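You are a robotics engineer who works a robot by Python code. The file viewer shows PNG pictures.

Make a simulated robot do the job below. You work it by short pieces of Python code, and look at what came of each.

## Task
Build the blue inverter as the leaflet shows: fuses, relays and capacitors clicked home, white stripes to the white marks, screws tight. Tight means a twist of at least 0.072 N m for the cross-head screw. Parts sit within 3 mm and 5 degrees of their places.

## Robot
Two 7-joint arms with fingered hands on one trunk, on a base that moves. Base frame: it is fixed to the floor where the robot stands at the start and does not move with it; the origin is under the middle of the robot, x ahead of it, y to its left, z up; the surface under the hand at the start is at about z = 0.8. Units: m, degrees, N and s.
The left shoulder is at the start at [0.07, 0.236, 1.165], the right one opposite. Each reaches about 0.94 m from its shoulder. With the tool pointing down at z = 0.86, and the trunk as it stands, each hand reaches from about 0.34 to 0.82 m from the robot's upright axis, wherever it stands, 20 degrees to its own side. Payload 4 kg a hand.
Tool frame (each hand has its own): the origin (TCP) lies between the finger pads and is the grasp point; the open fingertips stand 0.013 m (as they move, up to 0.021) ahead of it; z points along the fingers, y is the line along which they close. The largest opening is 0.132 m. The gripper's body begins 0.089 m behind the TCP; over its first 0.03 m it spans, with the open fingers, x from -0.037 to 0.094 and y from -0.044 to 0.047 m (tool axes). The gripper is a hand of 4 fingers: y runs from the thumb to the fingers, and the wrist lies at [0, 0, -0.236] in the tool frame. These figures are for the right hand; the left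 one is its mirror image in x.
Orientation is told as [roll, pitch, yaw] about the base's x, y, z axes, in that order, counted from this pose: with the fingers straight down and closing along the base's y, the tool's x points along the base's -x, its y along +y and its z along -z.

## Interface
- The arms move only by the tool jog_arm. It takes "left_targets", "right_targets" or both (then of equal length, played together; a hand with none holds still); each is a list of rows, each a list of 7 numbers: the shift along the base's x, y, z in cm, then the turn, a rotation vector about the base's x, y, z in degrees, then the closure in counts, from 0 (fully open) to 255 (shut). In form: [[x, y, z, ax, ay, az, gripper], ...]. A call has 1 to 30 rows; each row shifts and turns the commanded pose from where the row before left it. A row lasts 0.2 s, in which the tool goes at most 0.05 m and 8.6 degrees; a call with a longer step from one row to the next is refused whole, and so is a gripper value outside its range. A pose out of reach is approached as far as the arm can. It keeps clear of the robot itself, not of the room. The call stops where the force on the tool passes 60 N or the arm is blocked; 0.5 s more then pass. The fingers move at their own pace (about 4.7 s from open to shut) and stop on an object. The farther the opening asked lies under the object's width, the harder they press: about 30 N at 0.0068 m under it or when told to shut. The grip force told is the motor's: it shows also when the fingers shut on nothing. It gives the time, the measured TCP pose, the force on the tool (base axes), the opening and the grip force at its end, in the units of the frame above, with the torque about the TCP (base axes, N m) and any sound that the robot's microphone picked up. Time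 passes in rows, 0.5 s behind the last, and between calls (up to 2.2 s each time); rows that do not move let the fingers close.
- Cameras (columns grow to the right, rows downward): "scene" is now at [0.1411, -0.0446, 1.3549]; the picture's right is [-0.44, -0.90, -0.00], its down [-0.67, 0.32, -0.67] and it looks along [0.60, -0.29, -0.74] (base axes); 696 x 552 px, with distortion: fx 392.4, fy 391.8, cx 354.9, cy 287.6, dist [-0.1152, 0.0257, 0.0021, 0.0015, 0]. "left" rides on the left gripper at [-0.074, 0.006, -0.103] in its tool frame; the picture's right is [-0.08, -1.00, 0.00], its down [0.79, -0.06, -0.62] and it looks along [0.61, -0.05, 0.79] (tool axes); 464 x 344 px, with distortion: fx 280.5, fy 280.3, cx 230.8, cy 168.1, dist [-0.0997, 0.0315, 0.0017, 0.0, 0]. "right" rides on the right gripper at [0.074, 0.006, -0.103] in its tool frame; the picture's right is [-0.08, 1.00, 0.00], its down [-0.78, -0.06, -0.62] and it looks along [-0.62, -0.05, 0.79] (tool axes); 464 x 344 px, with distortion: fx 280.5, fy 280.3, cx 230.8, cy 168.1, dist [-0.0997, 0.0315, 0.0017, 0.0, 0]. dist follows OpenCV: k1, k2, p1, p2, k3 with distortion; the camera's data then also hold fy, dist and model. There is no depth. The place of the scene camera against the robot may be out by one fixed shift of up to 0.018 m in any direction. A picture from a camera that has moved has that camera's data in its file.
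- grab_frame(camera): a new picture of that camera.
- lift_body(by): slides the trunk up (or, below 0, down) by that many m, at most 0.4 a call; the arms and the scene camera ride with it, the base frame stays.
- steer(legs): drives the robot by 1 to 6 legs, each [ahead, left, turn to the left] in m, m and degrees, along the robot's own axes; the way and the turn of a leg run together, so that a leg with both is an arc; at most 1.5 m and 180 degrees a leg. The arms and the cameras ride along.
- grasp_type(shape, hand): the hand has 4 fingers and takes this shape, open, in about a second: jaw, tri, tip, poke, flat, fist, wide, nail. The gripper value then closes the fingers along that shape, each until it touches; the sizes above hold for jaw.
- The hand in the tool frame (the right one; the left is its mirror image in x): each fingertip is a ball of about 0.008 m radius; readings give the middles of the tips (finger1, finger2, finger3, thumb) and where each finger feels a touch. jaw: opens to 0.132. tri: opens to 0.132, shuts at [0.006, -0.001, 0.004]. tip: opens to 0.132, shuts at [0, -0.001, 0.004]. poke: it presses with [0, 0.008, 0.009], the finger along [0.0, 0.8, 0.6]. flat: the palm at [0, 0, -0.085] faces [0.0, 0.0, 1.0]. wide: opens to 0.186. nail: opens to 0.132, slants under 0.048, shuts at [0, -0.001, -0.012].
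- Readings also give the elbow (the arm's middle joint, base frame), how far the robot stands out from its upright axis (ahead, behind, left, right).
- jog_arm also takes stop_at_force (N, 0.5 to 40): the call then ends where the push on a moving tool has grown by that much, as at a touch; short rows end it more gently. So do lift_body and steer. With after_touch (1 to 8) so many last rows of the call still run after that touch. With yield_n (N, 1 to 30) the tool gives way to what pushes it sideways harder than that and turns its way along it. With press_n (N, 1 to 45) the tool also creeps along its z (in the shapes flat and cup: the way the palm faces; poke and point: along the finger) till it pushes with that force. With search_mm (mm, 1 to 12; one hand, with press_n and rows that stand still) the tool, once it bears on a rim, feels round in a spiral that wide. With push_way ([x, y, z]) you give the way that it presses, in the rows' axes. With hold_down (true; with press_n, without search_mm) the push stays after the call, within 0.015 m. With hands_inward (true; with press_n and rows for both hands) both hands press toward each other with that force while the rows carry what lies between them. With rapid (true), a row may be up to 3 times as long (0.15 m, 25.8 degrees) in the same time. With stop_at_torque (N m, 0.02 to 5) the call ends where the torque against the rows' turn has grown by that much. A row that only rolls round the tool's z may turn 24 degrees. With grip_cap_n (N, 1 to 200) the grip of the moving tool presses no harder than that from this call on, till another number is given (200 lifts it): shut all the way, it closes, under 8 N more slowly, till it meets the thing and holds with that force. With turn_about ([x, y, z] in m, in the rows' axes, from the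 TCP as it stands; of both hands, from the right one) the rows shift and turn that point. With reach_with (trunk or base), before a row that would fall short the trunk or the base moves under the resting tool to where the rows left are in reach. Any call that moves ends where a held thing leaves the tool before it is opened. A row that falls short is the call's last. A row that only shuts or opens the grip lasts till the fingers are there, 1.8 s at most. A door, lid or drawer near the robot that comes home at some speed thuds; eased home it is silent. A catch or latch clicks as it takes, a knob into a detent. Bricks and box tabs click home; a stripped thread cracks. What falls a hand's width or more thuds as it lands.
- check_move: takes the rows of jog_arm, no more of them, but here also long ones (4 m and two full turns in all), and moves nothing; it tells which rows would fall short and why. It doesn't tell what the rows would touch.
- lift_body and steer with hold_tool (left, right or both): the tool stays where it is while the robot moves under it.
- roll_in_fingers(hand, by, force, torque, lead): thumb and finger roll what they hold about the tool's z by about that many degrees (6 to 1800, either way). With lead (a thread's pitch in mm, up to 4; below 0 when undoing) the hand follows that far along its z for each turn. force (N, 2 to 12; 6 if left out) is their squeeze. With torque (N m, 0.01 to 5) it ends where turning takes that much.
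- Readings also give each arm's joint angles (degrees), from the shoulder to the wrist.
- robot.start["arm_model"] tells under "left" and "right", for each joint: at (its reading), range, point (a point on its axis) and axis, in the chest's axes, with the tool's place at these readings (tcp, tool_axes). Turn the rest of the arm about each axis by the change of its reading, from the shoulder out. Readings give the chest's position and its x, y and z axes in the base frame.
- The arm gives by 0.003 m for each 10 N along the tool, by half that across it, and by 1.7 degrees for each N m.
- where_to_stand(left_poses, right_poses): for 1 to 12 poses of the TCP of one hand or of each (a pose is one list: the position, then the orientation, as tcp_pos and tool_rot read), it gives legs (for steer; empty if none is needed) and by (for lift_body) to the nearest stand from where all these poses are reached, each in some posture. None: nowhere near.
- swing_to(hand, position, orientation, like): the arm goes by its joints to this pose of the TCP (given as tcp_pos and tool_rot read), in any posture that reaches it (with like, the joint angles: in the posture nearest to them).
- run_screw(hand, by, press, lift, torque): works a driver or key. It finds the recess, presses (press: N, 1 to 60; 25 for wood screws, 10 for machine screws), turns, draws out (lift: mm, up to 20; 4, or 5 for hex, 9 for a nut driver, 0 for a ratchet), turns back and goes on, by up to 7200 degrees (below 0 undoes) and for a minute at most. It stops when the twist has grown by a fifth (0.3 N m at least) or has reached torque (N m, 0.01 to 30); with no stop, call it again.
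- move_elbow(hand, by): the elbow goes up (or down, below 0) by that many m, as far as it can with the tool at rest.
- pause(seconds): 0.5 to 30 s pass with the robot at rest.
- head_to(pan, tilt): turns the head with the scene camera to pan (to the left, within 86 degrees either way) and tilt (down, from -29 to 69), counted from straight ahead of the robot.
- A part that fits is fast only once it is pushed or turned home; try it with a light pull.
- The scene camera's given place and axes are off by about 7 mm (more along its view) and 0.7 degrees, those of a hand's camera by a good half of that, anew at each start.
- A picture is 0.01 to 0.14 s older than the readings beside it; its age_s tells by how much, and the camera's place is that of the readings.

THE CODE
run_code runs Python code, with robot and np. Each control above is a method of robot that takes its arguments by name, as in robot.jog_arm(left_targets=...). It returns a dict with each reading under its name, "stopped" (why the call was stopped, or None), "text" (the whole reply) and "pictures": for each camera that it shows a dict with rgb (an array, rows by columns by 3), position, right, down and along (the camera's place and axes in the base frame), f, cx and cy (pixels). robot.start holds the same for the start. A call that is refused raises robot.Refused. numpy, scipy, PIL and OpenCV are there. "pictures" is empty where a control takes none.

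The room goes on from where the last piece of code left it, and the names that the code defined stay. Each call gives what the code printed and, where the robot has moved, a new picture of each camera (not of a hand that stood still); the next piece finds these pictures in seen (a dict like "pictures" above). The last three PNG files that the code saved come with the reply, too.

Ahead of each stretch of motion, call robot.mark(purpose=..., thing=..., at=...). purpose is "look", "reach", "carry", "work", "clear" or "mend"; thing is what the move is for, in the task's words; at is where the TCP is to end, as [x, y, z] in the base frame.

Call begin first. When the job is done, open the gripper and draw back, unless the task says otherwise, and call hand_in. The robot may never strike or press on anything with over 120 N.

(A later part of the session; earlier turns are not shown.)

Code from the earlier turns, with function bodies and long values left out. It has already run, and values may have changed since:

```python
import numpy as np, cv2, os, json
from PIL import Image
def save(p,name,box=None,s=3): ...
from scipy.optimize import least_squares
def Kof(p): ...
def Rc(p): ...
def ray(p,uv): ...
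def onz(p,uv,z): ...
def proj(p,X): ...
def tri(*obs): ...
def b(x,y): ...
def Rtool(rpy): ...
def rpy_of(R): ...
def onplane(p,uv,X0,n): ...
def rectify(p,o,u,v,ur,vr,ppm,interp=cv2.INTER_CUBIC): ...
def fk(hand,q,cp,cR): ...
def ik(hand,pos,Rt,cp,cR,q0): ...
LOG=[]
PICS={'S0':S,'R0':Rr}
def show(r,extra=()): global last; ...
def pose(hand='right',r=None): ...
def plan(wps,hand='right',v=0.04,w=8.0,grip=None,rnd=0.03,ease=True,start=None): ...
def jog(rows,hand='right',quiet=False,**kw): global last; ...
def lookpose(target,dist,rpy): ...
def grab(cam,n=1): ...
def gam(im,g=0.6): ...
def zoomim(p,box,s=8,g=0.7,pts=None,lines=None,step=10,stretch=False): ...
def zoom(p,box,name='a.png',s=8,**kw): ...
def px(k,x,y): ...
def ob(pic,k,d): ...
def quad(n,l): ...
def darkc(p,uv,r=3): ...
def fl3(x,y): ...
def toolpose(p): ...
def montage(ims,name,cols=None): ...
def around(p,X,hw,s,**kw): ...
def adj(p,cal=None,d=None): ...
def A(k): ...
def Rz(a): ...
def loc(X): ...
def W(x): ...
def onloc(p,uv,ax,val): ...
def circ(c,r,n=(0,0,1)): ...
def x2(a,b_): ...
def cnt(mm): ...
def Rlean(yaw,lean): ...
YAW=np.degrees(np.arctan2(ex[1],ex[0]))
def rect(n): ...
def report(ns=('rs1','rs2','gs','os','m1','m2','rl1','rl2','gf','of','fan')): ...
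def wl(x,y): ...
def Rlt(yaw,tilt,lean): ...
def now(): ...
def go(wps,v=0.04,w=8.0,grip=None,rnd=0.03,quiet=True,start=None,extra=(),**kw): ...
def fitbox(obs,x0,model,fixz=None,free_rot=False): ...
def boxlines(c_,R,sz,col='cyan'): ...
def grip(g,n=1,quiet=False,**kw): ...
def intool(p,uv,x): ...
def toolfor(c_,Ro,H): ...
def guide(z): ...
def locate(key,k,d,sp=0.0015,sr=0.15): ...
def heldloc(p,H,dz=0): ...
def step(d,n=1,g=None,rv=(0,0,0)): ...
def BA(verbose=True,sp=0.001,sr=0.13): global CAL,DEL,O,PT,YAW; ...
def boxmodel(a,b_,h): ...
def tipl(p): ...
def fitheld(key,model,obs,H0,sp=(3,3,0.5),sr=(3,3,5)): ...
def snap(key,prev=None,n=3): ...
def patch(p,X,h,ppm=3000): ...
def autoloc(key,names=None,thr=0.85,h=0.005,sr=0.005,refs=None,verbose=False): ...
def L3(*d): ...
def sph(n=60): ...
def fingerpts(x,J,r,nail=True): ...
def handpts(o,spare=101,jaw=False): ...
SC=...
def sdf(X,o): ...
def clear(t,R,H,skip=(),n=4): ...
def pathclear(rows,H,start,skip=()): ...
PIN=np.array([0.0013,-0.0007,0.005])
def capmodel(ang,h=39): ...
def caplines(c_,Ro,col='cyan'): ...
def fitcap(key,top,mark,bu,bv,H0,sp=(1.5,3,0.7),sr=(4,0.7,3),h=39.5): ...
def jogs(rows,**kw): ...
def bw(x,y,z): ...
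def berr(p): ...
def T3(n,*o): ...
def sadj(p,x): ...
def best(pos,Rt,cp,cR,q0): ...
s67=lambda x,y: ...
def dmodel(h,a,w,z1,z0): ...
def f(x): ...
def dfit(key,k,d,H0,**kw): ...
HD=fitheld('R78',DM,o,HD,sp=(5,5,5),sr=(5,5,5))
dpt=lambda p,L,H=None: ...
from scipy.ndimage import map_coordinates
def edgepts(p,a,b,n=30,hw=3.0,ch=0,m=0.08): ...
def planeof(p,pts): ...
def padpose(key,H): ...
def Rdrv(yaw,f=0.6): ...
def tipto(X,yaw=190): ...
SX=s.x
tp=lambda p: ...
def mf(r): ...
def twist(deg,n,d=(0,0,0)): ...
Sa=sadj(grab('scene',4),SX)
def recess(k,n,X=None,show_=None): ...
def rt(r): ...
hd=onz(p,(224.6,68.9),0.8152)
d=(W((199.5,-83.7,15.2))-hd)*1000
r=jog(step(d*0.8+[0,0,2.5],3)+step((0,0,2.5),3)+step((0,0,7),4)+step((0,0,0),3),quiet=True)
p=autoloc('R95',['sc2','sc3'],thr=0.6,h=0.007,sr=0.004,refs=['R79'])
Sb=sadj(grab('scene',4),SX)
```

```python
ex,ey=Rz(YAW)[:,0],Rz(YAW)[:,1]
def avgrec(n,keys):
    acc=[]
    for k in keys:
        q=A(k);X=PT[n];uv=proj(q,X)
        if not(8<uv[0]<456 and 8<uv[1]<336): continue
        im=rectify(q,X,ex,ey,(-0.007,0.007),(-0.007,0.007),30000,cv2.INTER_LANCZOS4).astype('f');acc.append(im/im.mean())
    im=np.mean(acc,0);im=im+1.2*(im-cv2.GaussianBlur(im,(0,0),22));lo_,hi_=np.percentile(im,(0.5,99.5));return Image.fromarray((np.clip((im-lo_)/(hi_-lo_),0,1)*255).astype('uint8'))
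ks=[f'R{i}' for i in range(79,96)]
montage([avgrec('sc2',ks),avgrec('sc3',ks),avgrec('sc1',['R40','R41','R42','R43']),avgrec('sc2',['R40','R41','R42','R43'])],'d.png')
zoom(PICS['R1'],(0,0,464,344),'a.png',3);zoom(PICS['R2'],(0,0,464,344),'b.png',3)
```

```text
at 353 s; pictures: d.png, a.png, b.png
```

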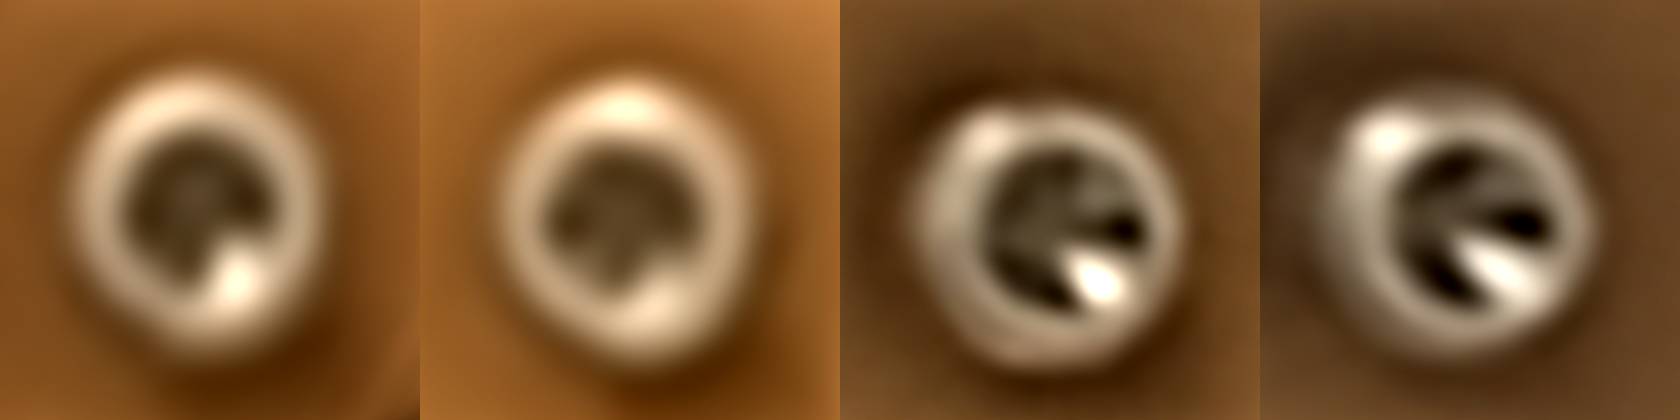

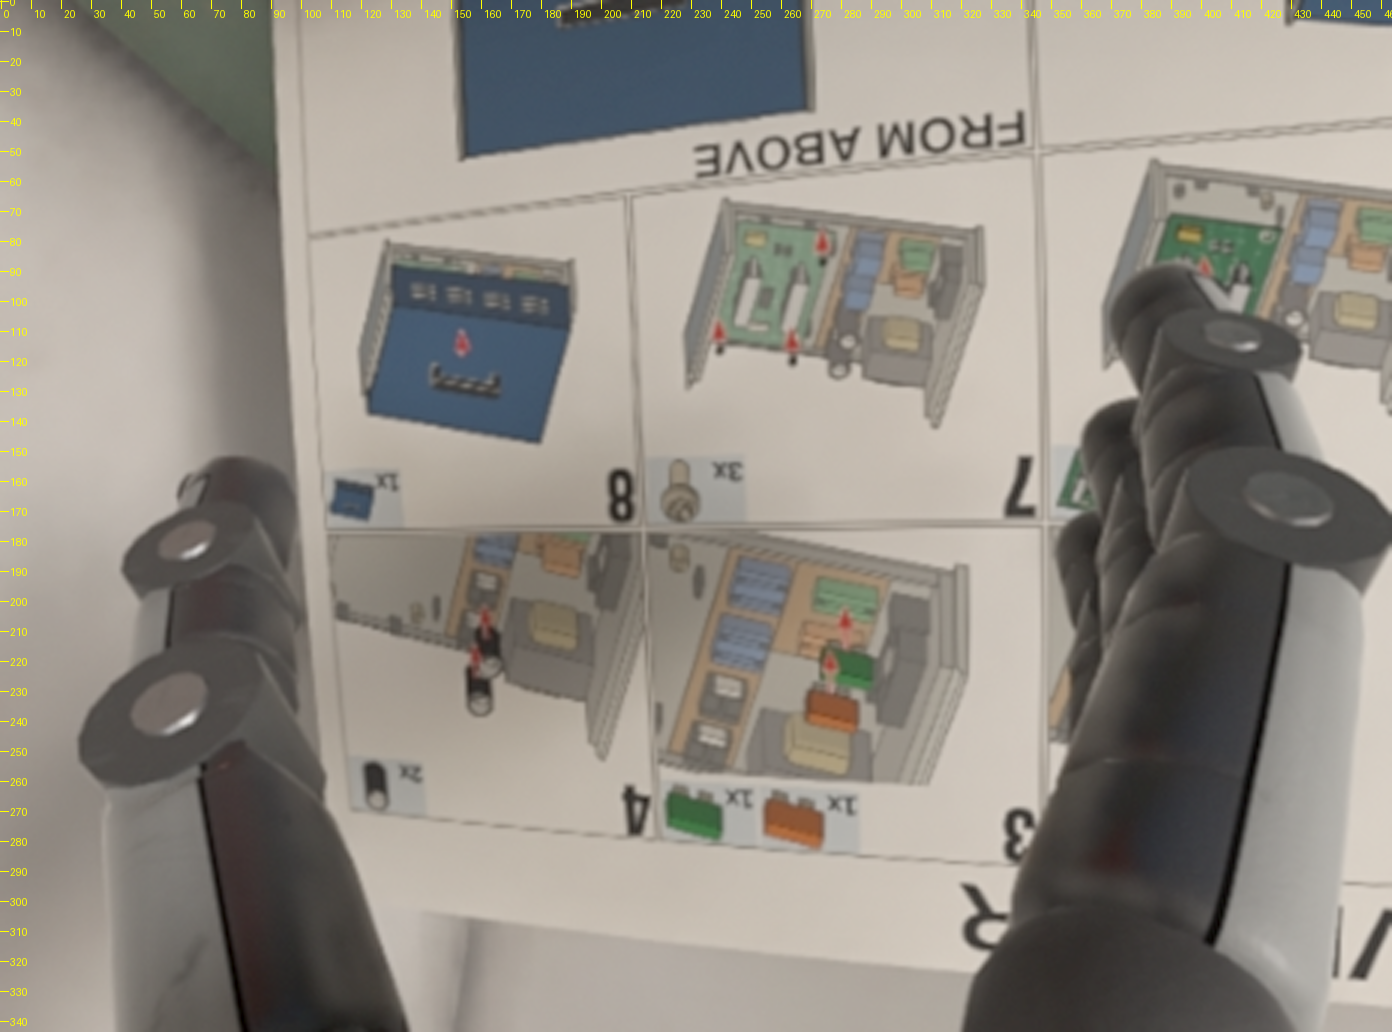

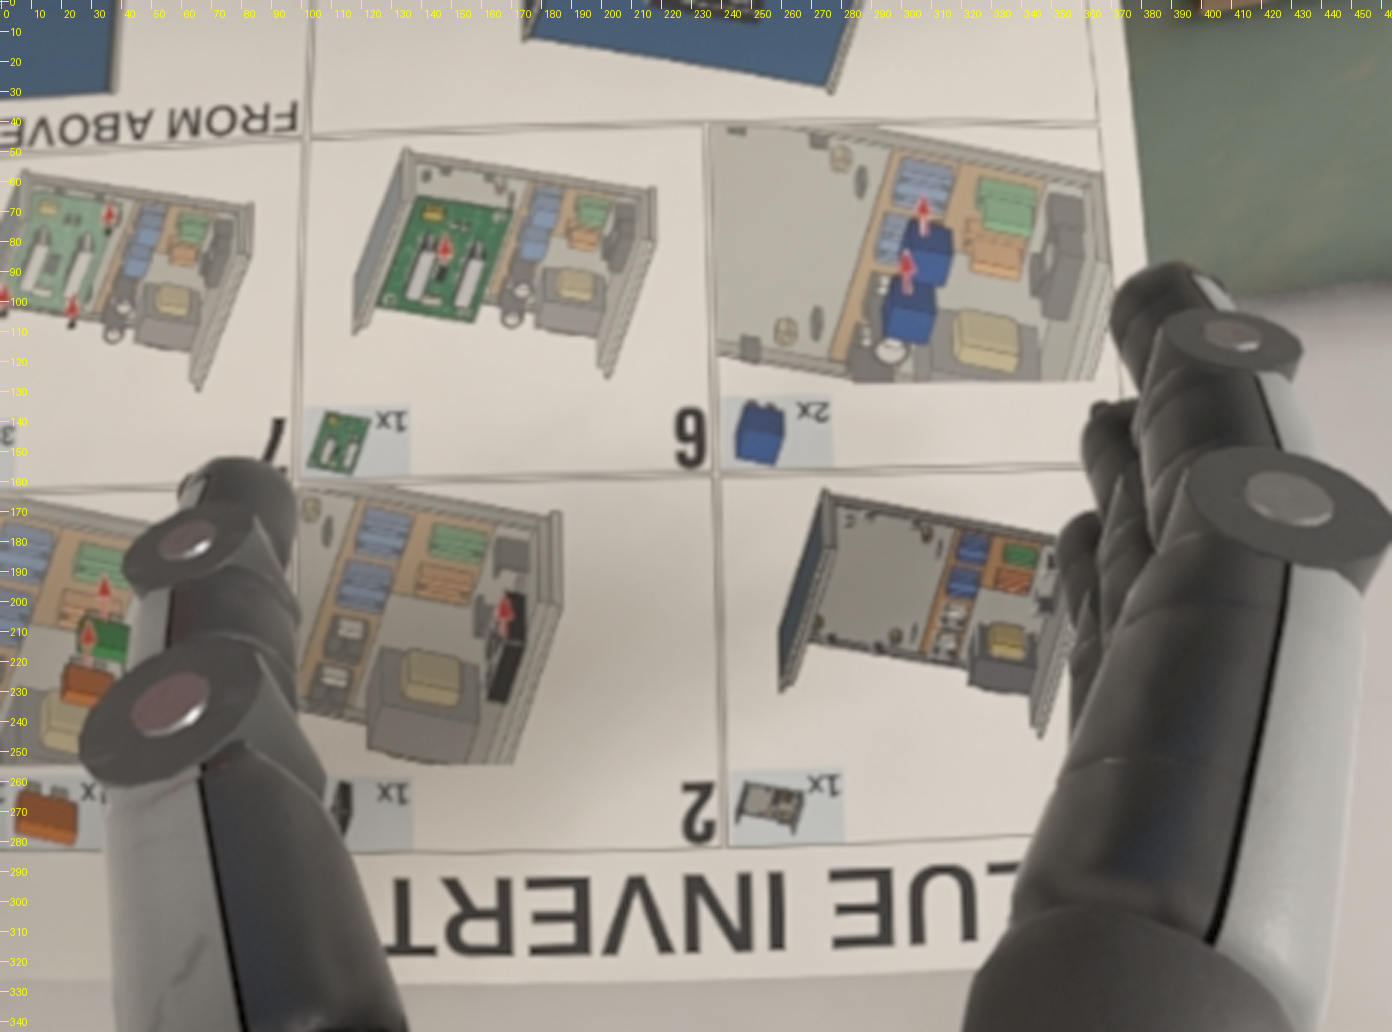

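```python
im=zoomim(PICS['R1'],(214,149,240,179),30,stretch=(1,99),step=1000).rotate(180)
S=PICS['S78']
ims=[im,zoomim(PICS['S79'],(440,290,454,308),50,stretch=(1,99),step=1000)]
montage(ims,'a.png')
for k in('R78','R79','R83','R85','R89','R90','R92','R95'):
    c,vp=padpose(k,HD);o={'f_'+n:v for n,v in c.items()}
    q=adj(PICS[k]);t,R=q['tool']
    # pad plane pose with known width 26 and the lean from the vanishing point
    a=np.r_[np.radians(vp),1];a/=np.linalg.norm(a);cam=R.T@(q['position']-t)*1000;ry={n:R.T@ray(q,v)[1] for n,v in c.items()}
    def f(x):
        P={n:cam+ry[n]*x[i] for i,n in enumerate(('tl','tr','br','bl'))}
        return np.r_[np.cross(P['bl']-P['tl'],a),np.cross(P['br']-P['tr'],a),(P['tr']-P['tl'])@a,(P['br']-P['bl'])@a*0.3,np.linalg.norm(P['tr']-P['tl'])-26]
    s=least_squares(f,[85,85,140,140]);P={n:cam+ry[n]*s.x[i] for i,n in enumerate(('tl','tr','br','bl'))}
    m=np.mean(list(P.values()),0);nn=np.cross(P['tr']-P['tl'],a);nn/=np.linalg.norm(nn);c0=m-nn*21
    print(k,'len',np.linalg.norm(P['bl']-P['tl']).round(1),'centre',c0.round(2),'tip146',(c0+a*(146-c0[2])).round(2))
```

```text
R78 len 64.8 centre [  1.97  -0.42 -10.69] tip146 [  0.    -2.58 145.97]
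R79 len 64.8 centre [  1.91  -0.42 -10.76] tip146 [  0.47  -2.64 145.98]
R83 len 64.8 centre [  2.01  -0.13 -10.94] tip146 [ -0.08  -2.73 145.96]
R85 len 64.9 centre [  2.01  -0.13 -10.93] tip146 [ -0.12  -2.71 145.96]
R89 len 64.8 centre [  2.04  -0.09 -11.08] tip146 [ -0.28  -3.1  145.95]
R90 len 64.8 centre [  2.01  -0.16 -10.93] tip146 [ -0.02  -2.76 145.97]
R92 len 64.8 centre [  2.02  -0.06 -11.08] tip146 [ -0.27  -3.14 145.95]
R95 len 64.6 centre [  2.03   0.15 -11.09] tip146 [  0.09  -3.25 145.95]
at 353 s; pictures: a.png
```

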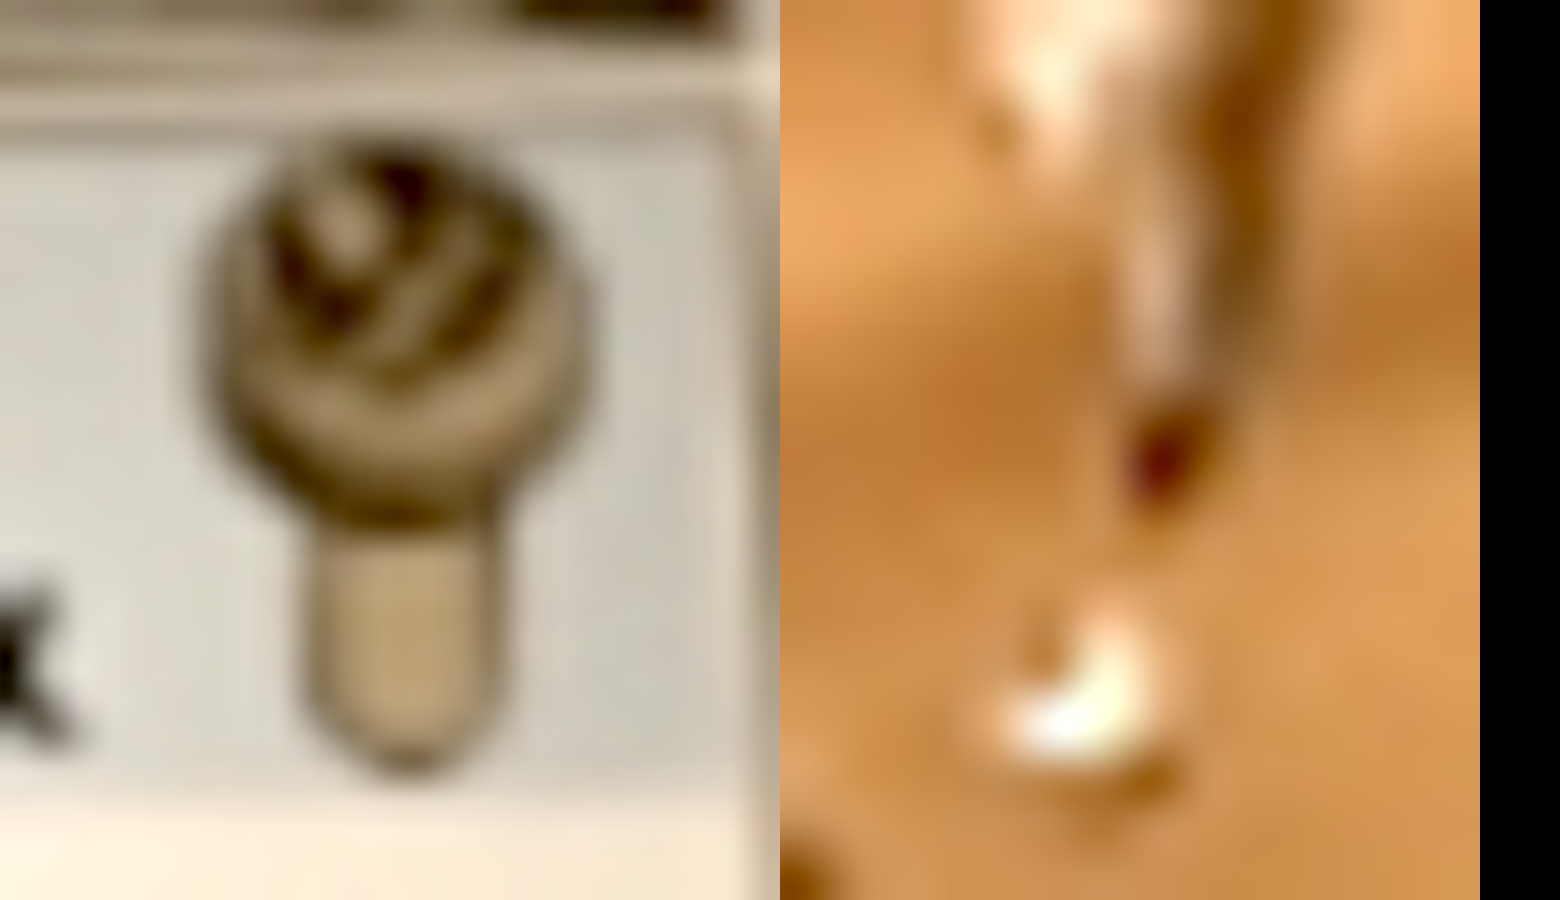

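```python
TIP=np.array([-0.1,-3.2,148.5])/1000
def headpx(p,uv0):
    im=p['rgb'].astype('f');w=im[:,:,2]-0.58*im[:,:,0];best_=None
    an=np.radians(np.arange(-200,21,12))
    for du in np.arange(-3,3.01,0.15):
        for dv in np.arange(-4,6.01,0.15):
            u,v=uv0[0]+du,uv0[1]+dv;f=lambda rr:map_coordinates(w,[v+rr*np.sin(an),u+rr*np.cos(an)],order=1)
            sc_=np.minimum(f(3.7)-f(5.8),12).mean()
            if best_ is None or sc_>best_[0]: best_=(sc_,u,v)
    return np.array(best_[1:])
HC=W((199.5,-83.7,15.2))
for k in('R89','R90','R91','R92','R95'): q=A(k);print(k,headpx(q,proj(q,HC)).round(1),proj(q,HC).round(1),loc(onz(q,headpx(q,proj(q,HC)),0.8142)).round(1))
n=95;held=False
for da in(-22.5,45,22.5):
    hd=onz(p,headpx(p,proj(p,HC)),0.8142);aim=0.6*hd+0.4*HC;d=(aim-tp(p))*1000;d[2]=-2;e=(HC-aim)*1000;e[2]=-2
    r=jog(twist(da,int(abs(da)/7.5),d)+step((0,0,-4),2)+step((0,0,-3),3)+step(e,2)+step((0,0,0),3),quiet=True);print(r['right_mean force'])
    n+=1;q=snap(f'R{n}',f'R{n-1}',n=1)
    r=jog(step((0,0,3),2)+step((0,0,2),2)+step((0,0,6),3),quiet=True)
    n+=1;p=snap(f'R{n}',f'R{n-1}');p=autoloc(f'R{n}',['sc2','sc3'],thr=0.6,h=0.007,sr=0.004,refs=['R79'])
    hp=headpx(p,proj(p,HC));print('head px',hp.round(1),'if left',proj(p,HC).round(1),'tip',loc(tp(p)).round(1))
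    if hp[1]>66.8: held=True;break
montage([zoomim(A(f'R{i}'),(210,52,240,84),10,stretch=(1,99.8),pts=[HC]) for i in range(96,n+1)],'a.png')
Sb=sadj(grab('scene',4),SX);zoom(Sb,(435,283,470,315),'b.png',20,stretch=(1,99.8))
```

```text
R89 [224.9  66.9] [224.8  69.1] [201.2 -83.9  14.2]
R90 [224.4  64.9] [224.6  66.8] [201.  -83.7  14.2]
R91 [224.5  65.3] [225.3  65.7] [200.1 -83.3  14.2]
R92 [225.   66.8] [224.7  68.4] [200.1 -84.7  14.2]
R95 [223.9  63. ] [224.1  64.6] [200.4 -84.5  14.2]
t 355.6 [0.7474, -0.3425, 0.9602] [1.0, 1.5, 122.4] F [-1.4, 0.9, 2.8] open 0.0352 None
[0.08, -0.32, 2.63]
t 357.5 [0.7486, -0.3447, 0.9695] [1.1, 1.4, 122.5] F [0.7, -0.2, -3.5] open 0.035 None
autoloc 2 [ 0.6 -0.  -0.1] [ 0.   -0.02  0.02] res [0.1 0.2]
head px [225.   62.5] if left [225.   64.9] tip [199.7 -83.7  22.1]
t 360.8 [0.7471, -0.3455, 0.9607] [1.2, 1.4, 167.4] F [-0.5, 0.1, 2.5] open 0.035 None
[0.17, -0.07, 2.68]
t 362.5 [0.7477, -0.3446, 0.9705] [1.2, 1.4, 167.4] F [-0.2, -0.4, -3.1] open 0.035 None
too few ['sc3']
head px [224.5  64. ] if left [225.   64.1] tip [199.  -83.2  22. ]
t 365.2 [0.7462, -0.3483, 0.9609] [1.4, 1.5, -170.1] F [-0.8, 0.6, 2.0] open 0.035 None
[-0.12, 0.49, 2.78]
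t 367.1 [0.7476, -0.3467, 0.9694] [1.4, 1.3, -170.1] F [0.5, 0.1, -3.0] open 0.035 None
autoloc 2 [ 0.6 -0.8  0.2] [-0.02 -0.02 -0.01] res [0.1 0.1]
head px [223.8  65.1] if left [223.7  65.4] tip [200.1 -84.8  22.6]
at 367 s; pictures: scene, right, a.png, b.png
```

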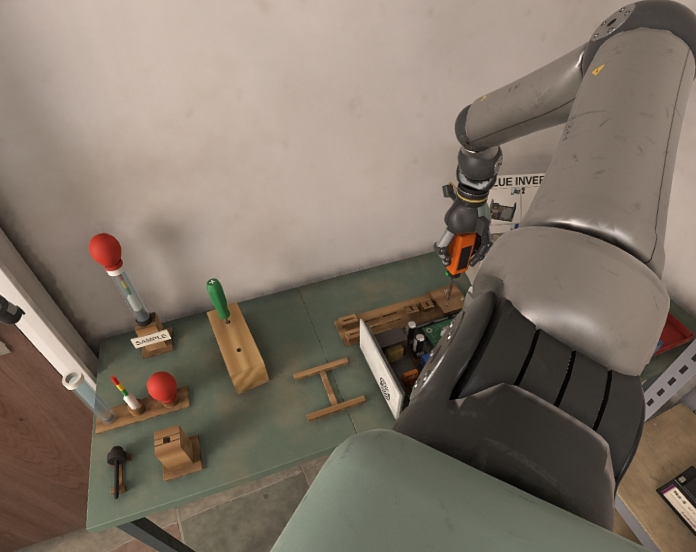

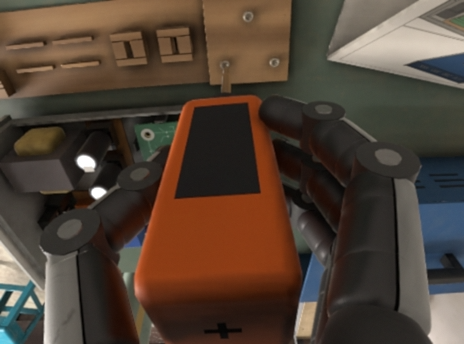

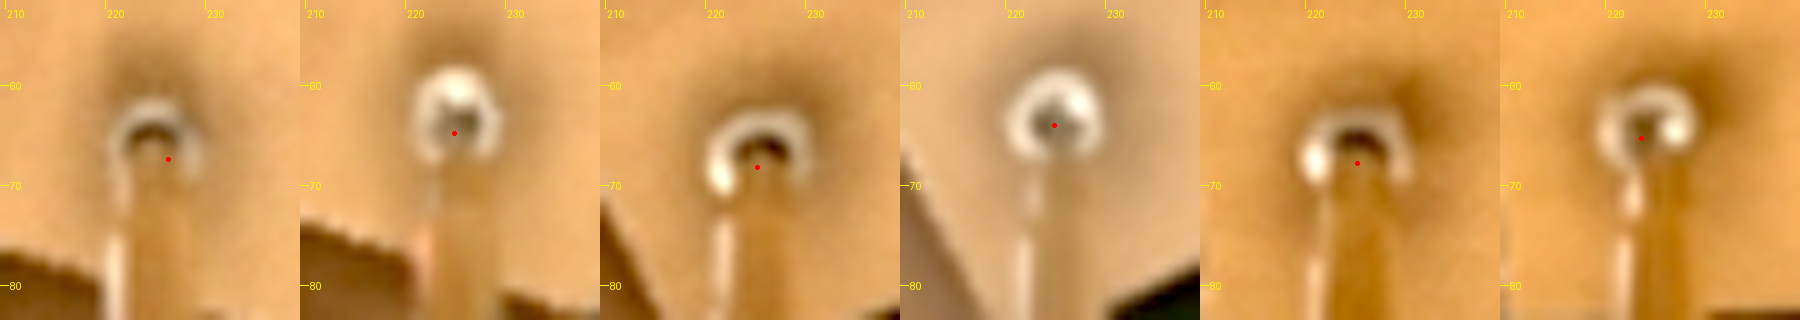

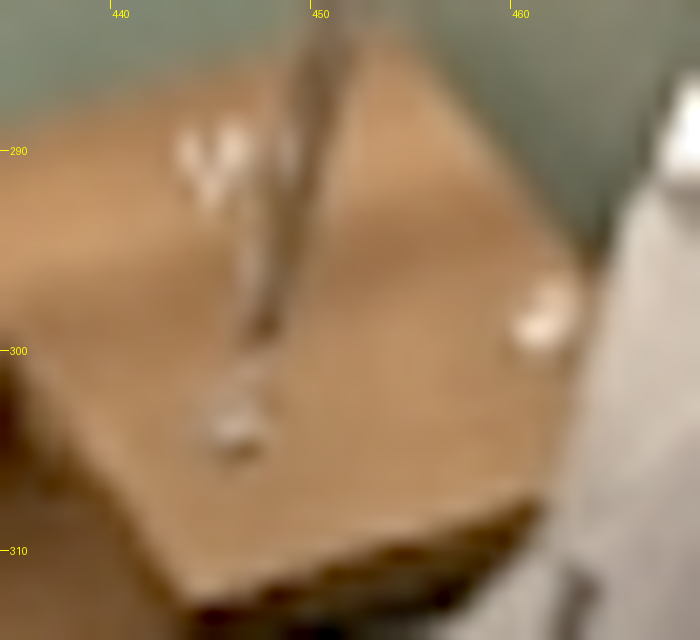

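```python
robot.mark(purpose='look',thing='depth of the bit in the screw head',at=[float(x) for x in now()[0]+np.array(L3(0,-10,-15))/1000])
r=jog(step(L3(0,-10,-2),2)+step((0,0,-8),2)+step((0,0,-5),4)+step((0,0,0),4),quiet=True);print(r['right_mean force'])
p=snap('R102','R101');p=autoloc('R102',['sc2','sc3'],thr=0.6,h=0.007,sr=0.004,refs=['R79']);print(loc(tp(p)).round(1))
zoom(p,(195,45,255,95),'a.png',16,stretch=(1,99.8),pts=[HC,tp(p)])
Sb=sadj(grab('scene',6),SX);zoom(Sb,(435,283,470,315),'b.png',24,stretch=(1,99.8),pts=[HC,tp(p)])
```

```text
t 369.6 [0.7497, -0.3575, 0.9571] [1.5, 1.5, -170.1] F [0.1, -0.4, 1.3] open 0.0341 None
[-0.14, -0.02, 0.28]
autoloc 2 [-0.8 -0.4 -0. ] [-0.01  0.02 -0.01] res [0.1 0.1]
[200.2 -94.5   9.5]
at 370 s; pictures: scene, right, a.png, b.png
```

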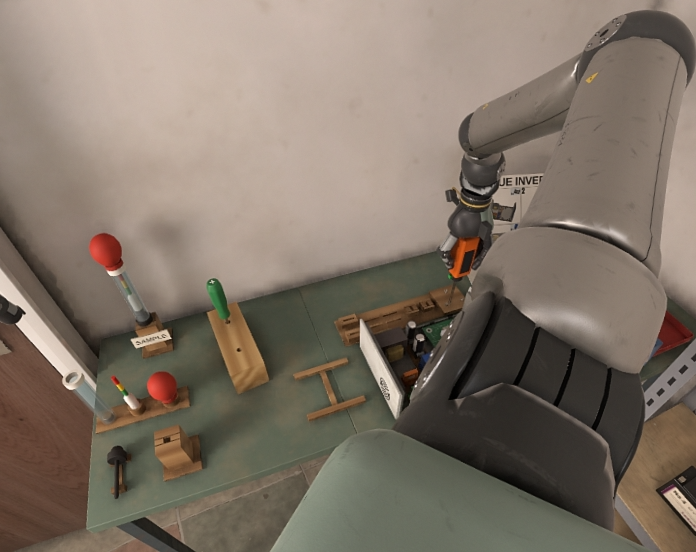

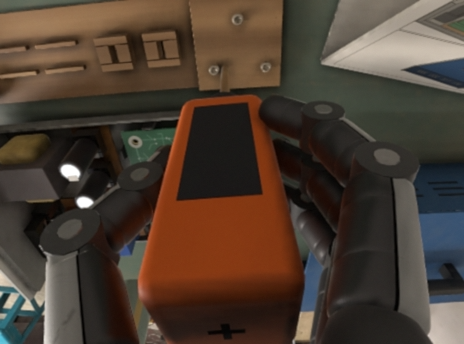

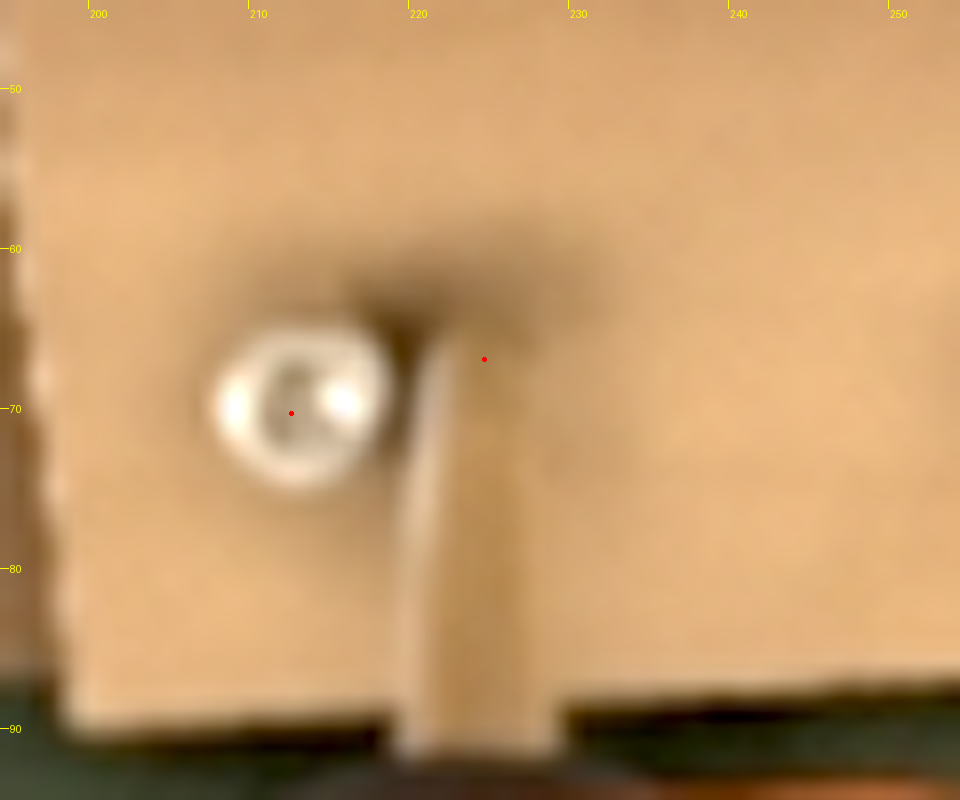

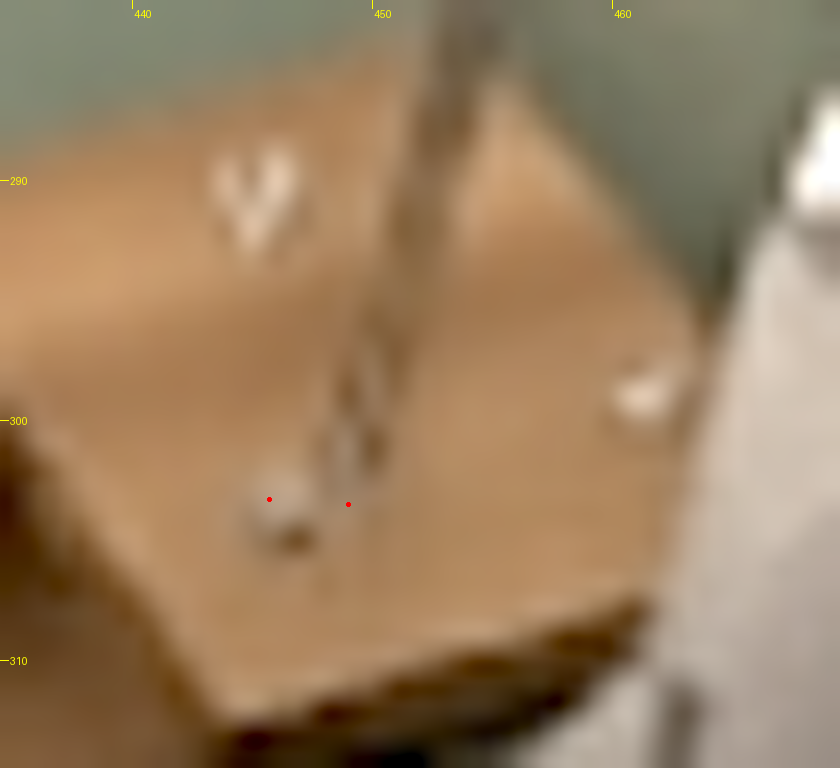

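```python
TIP=np.array([-0.3,-3.2,149.3])/1000
SC['scblock']=((179,-145,-5),(260,-69,8.4));SC['rack']=((179,-69,-5),(260,185,2));SC['caph']=((205,-55,0),(234,15,12))
SC['conn']=((118,-54,0),(131,-30,32));SC['yel']=((2,-76,0),(16,-52,34));SC['bcaps']=((12,-48,0),(25,-25,35))
def pin_pose(X,yaw,tilt=0,lean=0):
    R_=Rlt(YAW+yaw,tilt,lean);return np.array(X)-R_@PIN,R_
Hs=[handpts(8,78),handpts(16,101)]
def cl(xy,yaw,tilt,lean,zs=(33,45,70),skip=('board','scblock')):
    return min(clear(*pin_pose(W((*xy,z)),yaw,tilt,lean),H,skip,1)[0] for H in Hs for z in zs)
for nm,xy in dict(p1=(0,0),p2=(136.7,0),p3=(136.2,-81.3)).items():
    res=[(cl(xy,yw,0,0),yw) for yw in range(-120,240,6)]
    print(nm,[(yw,c) for c,yw in res if c[0]>(3 if nm!='p3' else -4)])
```

```text
p1 [(102, (3.9, 'th', 'hsl')), (108, (4.1, 'f2', 'rimn')), (114, (4.1, 'f2', 'rimn')), (120, (4.2, 'f2', 'rimn')), (126, (4.4, 'f2', 'rimn'))]
p2 [(-120, (5.4, 'f2', 'rimf')), (-114, (4.9, 'f2', 'rimf')), (-108, (4.7, 'th', 'hsl')), (-36, (3.7, 'f1', 'coil')), (216, (5.2, 'th', 'capB')), (222, (5.3, 'th', 'capB')), (228, (5.5, 'th', 'capB')), (234, (5.6, 'th', 'capB'))]
p3 [(-120, (-2.9, 'f2', 'rpanel_in')), (-114, (-2.7, 'th', 'hsr')), (-108, (-3.0, 'th', 'hsr')), (-102, (-3.0, 'th', 'hsr')), (-96, (-1.2, 'th', 'hsr')), (-90, (-2.4, 'th', 'hsr')), (-84, (0.3, 'th', 'hsr')), (-78, (-3.2, 'th', 'rpanel_in')), (-72, (-3.2, 'th', 'rpanel_in')), (-66, (-3.6, 'th', 'rpanel')), (-60, (-3.7, 'th', 'rpanel')), (-54, (-3.7, 'th', 'rpanel')), (-48, (-3.7, 'th', 'rpanel')), (-42, (-3.7, 'th', 'rpanel')), (-36, (-3.7, 'th', 'rpanel')), (-30, (-3.7, 'th', 'rpanel')), (-24, (-3.7, 'th', 'rpanel')), (-18, (-3.7, 'th', 'rpanel')), (-12, (-3.7, 'th', 'rpanel')), (-6, (-3.7, 'th', 'rpanel')), (0, (-3.7, 'th', 'rpanel')), (114, (-3.2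, 'f2', 'rpanel_in')), (120, (-3.7, 'f3', 'rpanel')), (126, (-3.7, 'f2', 'rpanel')), (132, (-3.7, 'f2', 'rpanel')), (138, (-3.7, 'f2', 'rpanel')), (144, (-3.7, 'f2', 'rpanel')), (150, (-3.7, 'f2', 'rpanel')), (156, (-3.7, 'f2', 'rpanel')), (162, (-3.7, 'f2', 'rpanel')), (168, (-3.7, 'f2', 'rpanel')), (174, (-3.7, 'f2', 'rpanel')), (180, (-3.7, 'f2', 'rpanel')), (186, (-3.7, 'f2', 'rpanel')), (192, (-3.7, 'f2', 'rpanel')), (198, (-3.7, 'f2', 'rpanel')), (204, (-3.7, 'f2', 'rpanel')), (210, (-3.7, 'f2', 'rpanel')), (216, (-3.7, 'f2', 'rpanel')), (222, (-3.7, 'f2', 'rpanel')), (228, (-3.7, 'f2', 'rpanel')), (234, (-3.5, 'f2', 'rpanel'))]
at 370 s; pictures: none, as the robot has not moved
```

```python
q=A('R74')
for nm,xy,sz in(('tabL2',(470,275),(7,2)),('tabF1',(705,123),(2,7)),('tabF2',(965,150),(2,7)),('tabR2',(1085,335),(7,2))):
    c=loc(onz(q,(200+xy[0]/6-.5,20+xy[1]/6-.5),0.826));print(nm,c.round(1));SC[nm]=((c[0]-sz[0],c[1]-sz[1],0),(c[0]+sz[0],c[1]+sz[1],27))
q=A('R73')
for nm,xy,sz in(('tabL1',(580,345),(7,2)),('tabN1',(675,410),(2,7))):
    c=loc(onz(q,(xy[0]/3-.5,xy[1]/3-.5),0.826));print(nm,c.round(1));SC[nm]=((c[0]-sz[0],c[1]-sz[1],0),(c[0]+sz[0],c[1]+sz[1],27))
zoom(A('R79'),(280,0,464,130),'a.png',6)
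zoom(A('R42'),(60,80,464,300),'b.png',4)
for l in LOG:
    if l.get('right_shape')=='tip' and l['right_opening']<0.03: print(l['time'],l['right_opening'],l['right_grip_force'],np.round(np.array(l['right_fingertips'])*1000).tolist())
```

```text
tabL2 [126.9  17.7  26. ]
tabF1 [154.  -16.5  26. ]
tabF2 [154.  -62.2  26. ]
tabR2 [125.3 -96.1  26. ]
tabL1 [16.1 14.3 26. ]
tabN1 [-15.3 -16.2  26. ]
57.3 0.0233 0.1 [[23.0, 101.0, -10.0], [1.0, 19.0, 5.0], [-23.0, 102.0, -12.0], [0.0, -21.0, 4.0]]
59.2 0.0233 0.0 [[23.0, 101.0, -10.0], [1.0, 19.0, 5.0], [-23.0, 102.0, -12.0], [0.0, -21.0, 4.0]]
61.0 0.0066 21.9 [[23.0, 89.0, -2.0], [0.0, 8.0, 4.0], [-23.0, 91.0, -4.0], [-0.0, -12.0, 2.0]]
63.1 0.0063 21.9 [[23.0, 79.0, 4.0], [0.0, 8.0, 4.0], [-23.0, 87.0, 1.0], [-0.0, -12.0, 2.0]]
69.5 0.0063 21.5 [[23.0, 79.0, 4.0], [0.0, 8.0, 4.0], [-23.0, 87.0, 1.0], [-0.0, -12.0, 2.0]]
71.3 0.0064 22.4 [[23.0, 79.0, 4.0], [0.0, 8.0, 4.0], [-23.0, 87.0, 1.0], [-0.0, -12.0, 2.0]]
73.4 0.0063 21.8 [[23.0, 79.0, 4.0], [-0.0, 8.0, 5.0], [-23.0, 87.0, 1.0], [-0.0, -12.0, 2.0]]
75.1 0.0077 22.0 [[23.0, 79.0, 4.0], [0.0, 9.0, 4.0], [-23.0, 87.0, 1.0], [-0.0, -11.0, 2.0]]
76.4 0.0056 22.2 [[23.0, 79.0, 4.0], [0.0, 8.0, 5.0], [-23.0, 87.0, 1.0], [-0.0, -12.0, 3.0]]
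77.9 0.0166 0.1 [[23.0, 98.0, -8.0], [-0.0, 16.0, 5.0], [-23.0, 100.0, -10.0], [0.0, -18.0, 4.0]]
84.4 0.0166 0.1 [[23.0, 102.0, -12.0], [-0.0, 16.0, 5.0], [-23.0, 102.0, -12.0], [0.0, -18.0, 4.0]]
86.2 0.0166 0.0 [[23.0, 102.0, -12.0], [-0.0, 16.0, 5.0], [-23.0, 102.0, -12.0], [0.0, -18.0, 4.0]]
87.7 0.0056 20.0 [[23.0, 90.0, -4.0], [-0.0, 10.0, 5.0], [-23.0, 90.0, -2.0], [-0.0, -11.0, 3.0]]
89.0 0.0057 20.2 [[22.0, 78.0, 3.0], [-0.0, 10.0, 5.0], [-23.0, 81.0, 2.0], [0.0, -10.0, 3.0]]
95.2 0.0057 19.7 [[24.0, 78.0, 3.0], [-0.0, 10.0, 5.0], [-23.0, 81.0, 2.0], [0.0, -10.0, 3.0]]
96.9 0.0059 20.0 [[23.0, 77.0, 4.0], [1.0, 10.0, 5.0], [-22.0, 79.0, 4.0], [0.0, -10.0, 3.0]]
98.7 0.0067 20.1 [[23.0, 77.0, 4.0], [1.0, 10.0, 5.0], [-22.0, 79.0, 4.0], [0.0, -10.0, 1.0]]
99.9 0.006 20.0 [[23.0, 77.0, 4.0], [1.0, 10.0, 5.0], [-22.0, 79.0, 4.0], [0.0, -10.0, 3.0]]
102.6 0.0139 0.1 [[24.0, 79.0, 3.0], [0.0, 15.0, 5.0], [-23.0, 80.0, 2.0], [0.0, -15.0, 3.0]]
103.9 0.0137 0.0 [[23.0, 98.0, -8.0], [0.0, 15.0, 5.0], [-23.0, 99.0, -9.0], [-0.0, -17.0, 4.0]]
109.7 0.0164 17.6 [[23.0, 91.0, -3.0], [-0.0, 15.0, 4.0], [-23.0, 92.0, -4.0], [0.0, -18.0, 3.0]]
111.2 0.0164 18.3 [[23.0, 86.0, 1.0], [-0.0, 15.0, 4.0], [-23.0, 78.0, 3.0], [0.0, -18.0, 3.0]]
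113.1 0.0164 17.7 [[23.0, 86.0, 1.0], [-0.0, 15.0, 4.0], [-23.0, 78.0, 3.0], [0.0, -18.0, 3.0]]
115.5 0.0165 17.8 [[23.0, 86.0, 1.0], [-0.0, 15.0, 4.0], [-23.0, 78.0, 3.0], [0.0, -18.0, 3.0]]
116.7 0.017 17.6 [[23.0, 86.0, 1.0], [-0.0, 15.0, 4.0], [-23.0, 78.0, 3.0], [0.0, -18.0, 3.0]]
118.5 0.0177 18.0 [[23.0, 86.0, 1.0], [-0.0, 15.0, 4.0], [-23.0, 78.0, 3.0], [-1.0, -17.0, 3.0]]
119.8 0.0164 18.2 [[23.0, 86.0, 1.0], [-0.0, 15.0, 4.0], [-23.0, 78.0, 3.0], [0.0, -18.0, 3.0]]
127.7 0.0165 17.5 [[23.0, 90.0, -2.0], [0.0, 14.0, 5.0], [-23.0, 92.0, -4.0], [0.0, -17.0, 3.0]]
128.9 0.0165 18.0 [[23.0, 81.0, 3.0], [0.0, 14.0, 5.0], [-23.0, 79.0, 3.0], [0.0, -17.0, 3.0]]
134.4 0.0165 18.0 [[23.0, 81.0, 3.0], [0.0, 14.0, 5.0], [-23.0, 79.0, 3.0], [0.0, -17.0, 3.0]]
136.3 0.0164 18.1 [[23.0, 81.0, 3.0], [0.0, 14.0, 5.0], [-23.0, 79.0, 3.0], [0.0, -17.0, 3.0]]
137.8 0.0176 17.9 [[23.0, 81.0, 3.0], [-0.0, 15.0, 4.0], [-23.0, 79.0, 3.0], [0.0, -17.0, 2.0]]
139.0 0.0169 17.8 [[23.0, 81.0, 3.0], [-0.0, 15.0, 4.0], [-23.0, 79.0, 3.0], [0.0, -18.0, 2.0]]
152.9 0.022 21.9 [[22.0, 93.0, -5.0], [-0.0, 17.0, 5.0], [-23.0, 93.0, -3.0], [-1.0, -21.0, 4.0]]
154.2 0.022 22.0 [[22.0, 79.0, 5.0], [-0.0, 17.0, 5.0], [-23.0, 81.0, 3.0], [-1.0, -21.0, 4.0]]
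159.7 0.0219 22.1 [[22.0, 79.0, 5.0], [-0.0, 17.0, 5.0], [-23.0, 78.0, 4.0], [-1.0, -21.0, 4.0]]
161.9 0.022 21.9 [[22.0, 79.0, 5.0], [-0.0, 17.0, 5.0], [-23.0, 77.0, 4.0], [-1.0, -21.0, 4.0]]
163.7 0.0222 21.8 [[22.0, 79.0, 5.0], [-0.0, 17.0, 5.0], [-23.0, 77.0, 4.0], [-1.0, -19.0, 3.0]]
165.0 0.0204 22.0 [[22.0, 79.0, 5.0], [-0.0, 17.0, 5.0], [-23.0, 77.0, 4.0], [0.0, -20.0, 3.0]]
173.4 0.0209 22.1 [[23.0, 94.0, -6.0], [-0.0, 19.0, 6.0], [-22.0, 94.0, -4.0], [1.0, -18.0, 3.0]]
174.7 0.0209 21.9 [[22.0, 87.0, -0.0], [-0.0, 19.0, 6.0], [-23.0, 86.0, -1.0], [1.0, -18.0, 3.0]]
177.6 0.0209 21.7 [[22.0, 87.0, -0.0], [-0.0, 19.0, 6.0], [-23.0, 86.0, -1.0], [1.0, -18.0, 3.0]]
180.0 0.0213 22.2 [[22.0, 87.0, -0.0], [0.0, 19.0, 5.0], [-23.0, 86.0, -1.0], [1.0, -18.0, 3.0]]
181.7 0.0213 21.9 [[22.0, 87.0, -0.0], [0.0, 18.0, 5.0], [-23.0, 86.0, -1.0], [1.0, -18.0, 3.0]]
183.6 0.0228 22.5 [[22.0, 87.0, -0.0], [0.0, 20.0, 5.0], [-23.0, 86.0, -1.0], [1.0, -18.0, 3.0]]
184.8 0.0212 22.3 [[22.0, 87.0, -0.0], [0.0, 18.0, 3.0], [-23.0, 86.0, -1.0], [0.0, -18.0, 3.0]]
185.4 0.0239 0.1 [[22.0, 87.0, -0.0], [-0.0, 21.0, 4.0], [-23.0, 86.0, -1.0], [-0.0, -20.0, 3.0]]
at 370 s; pictures: a.png, b.png
```

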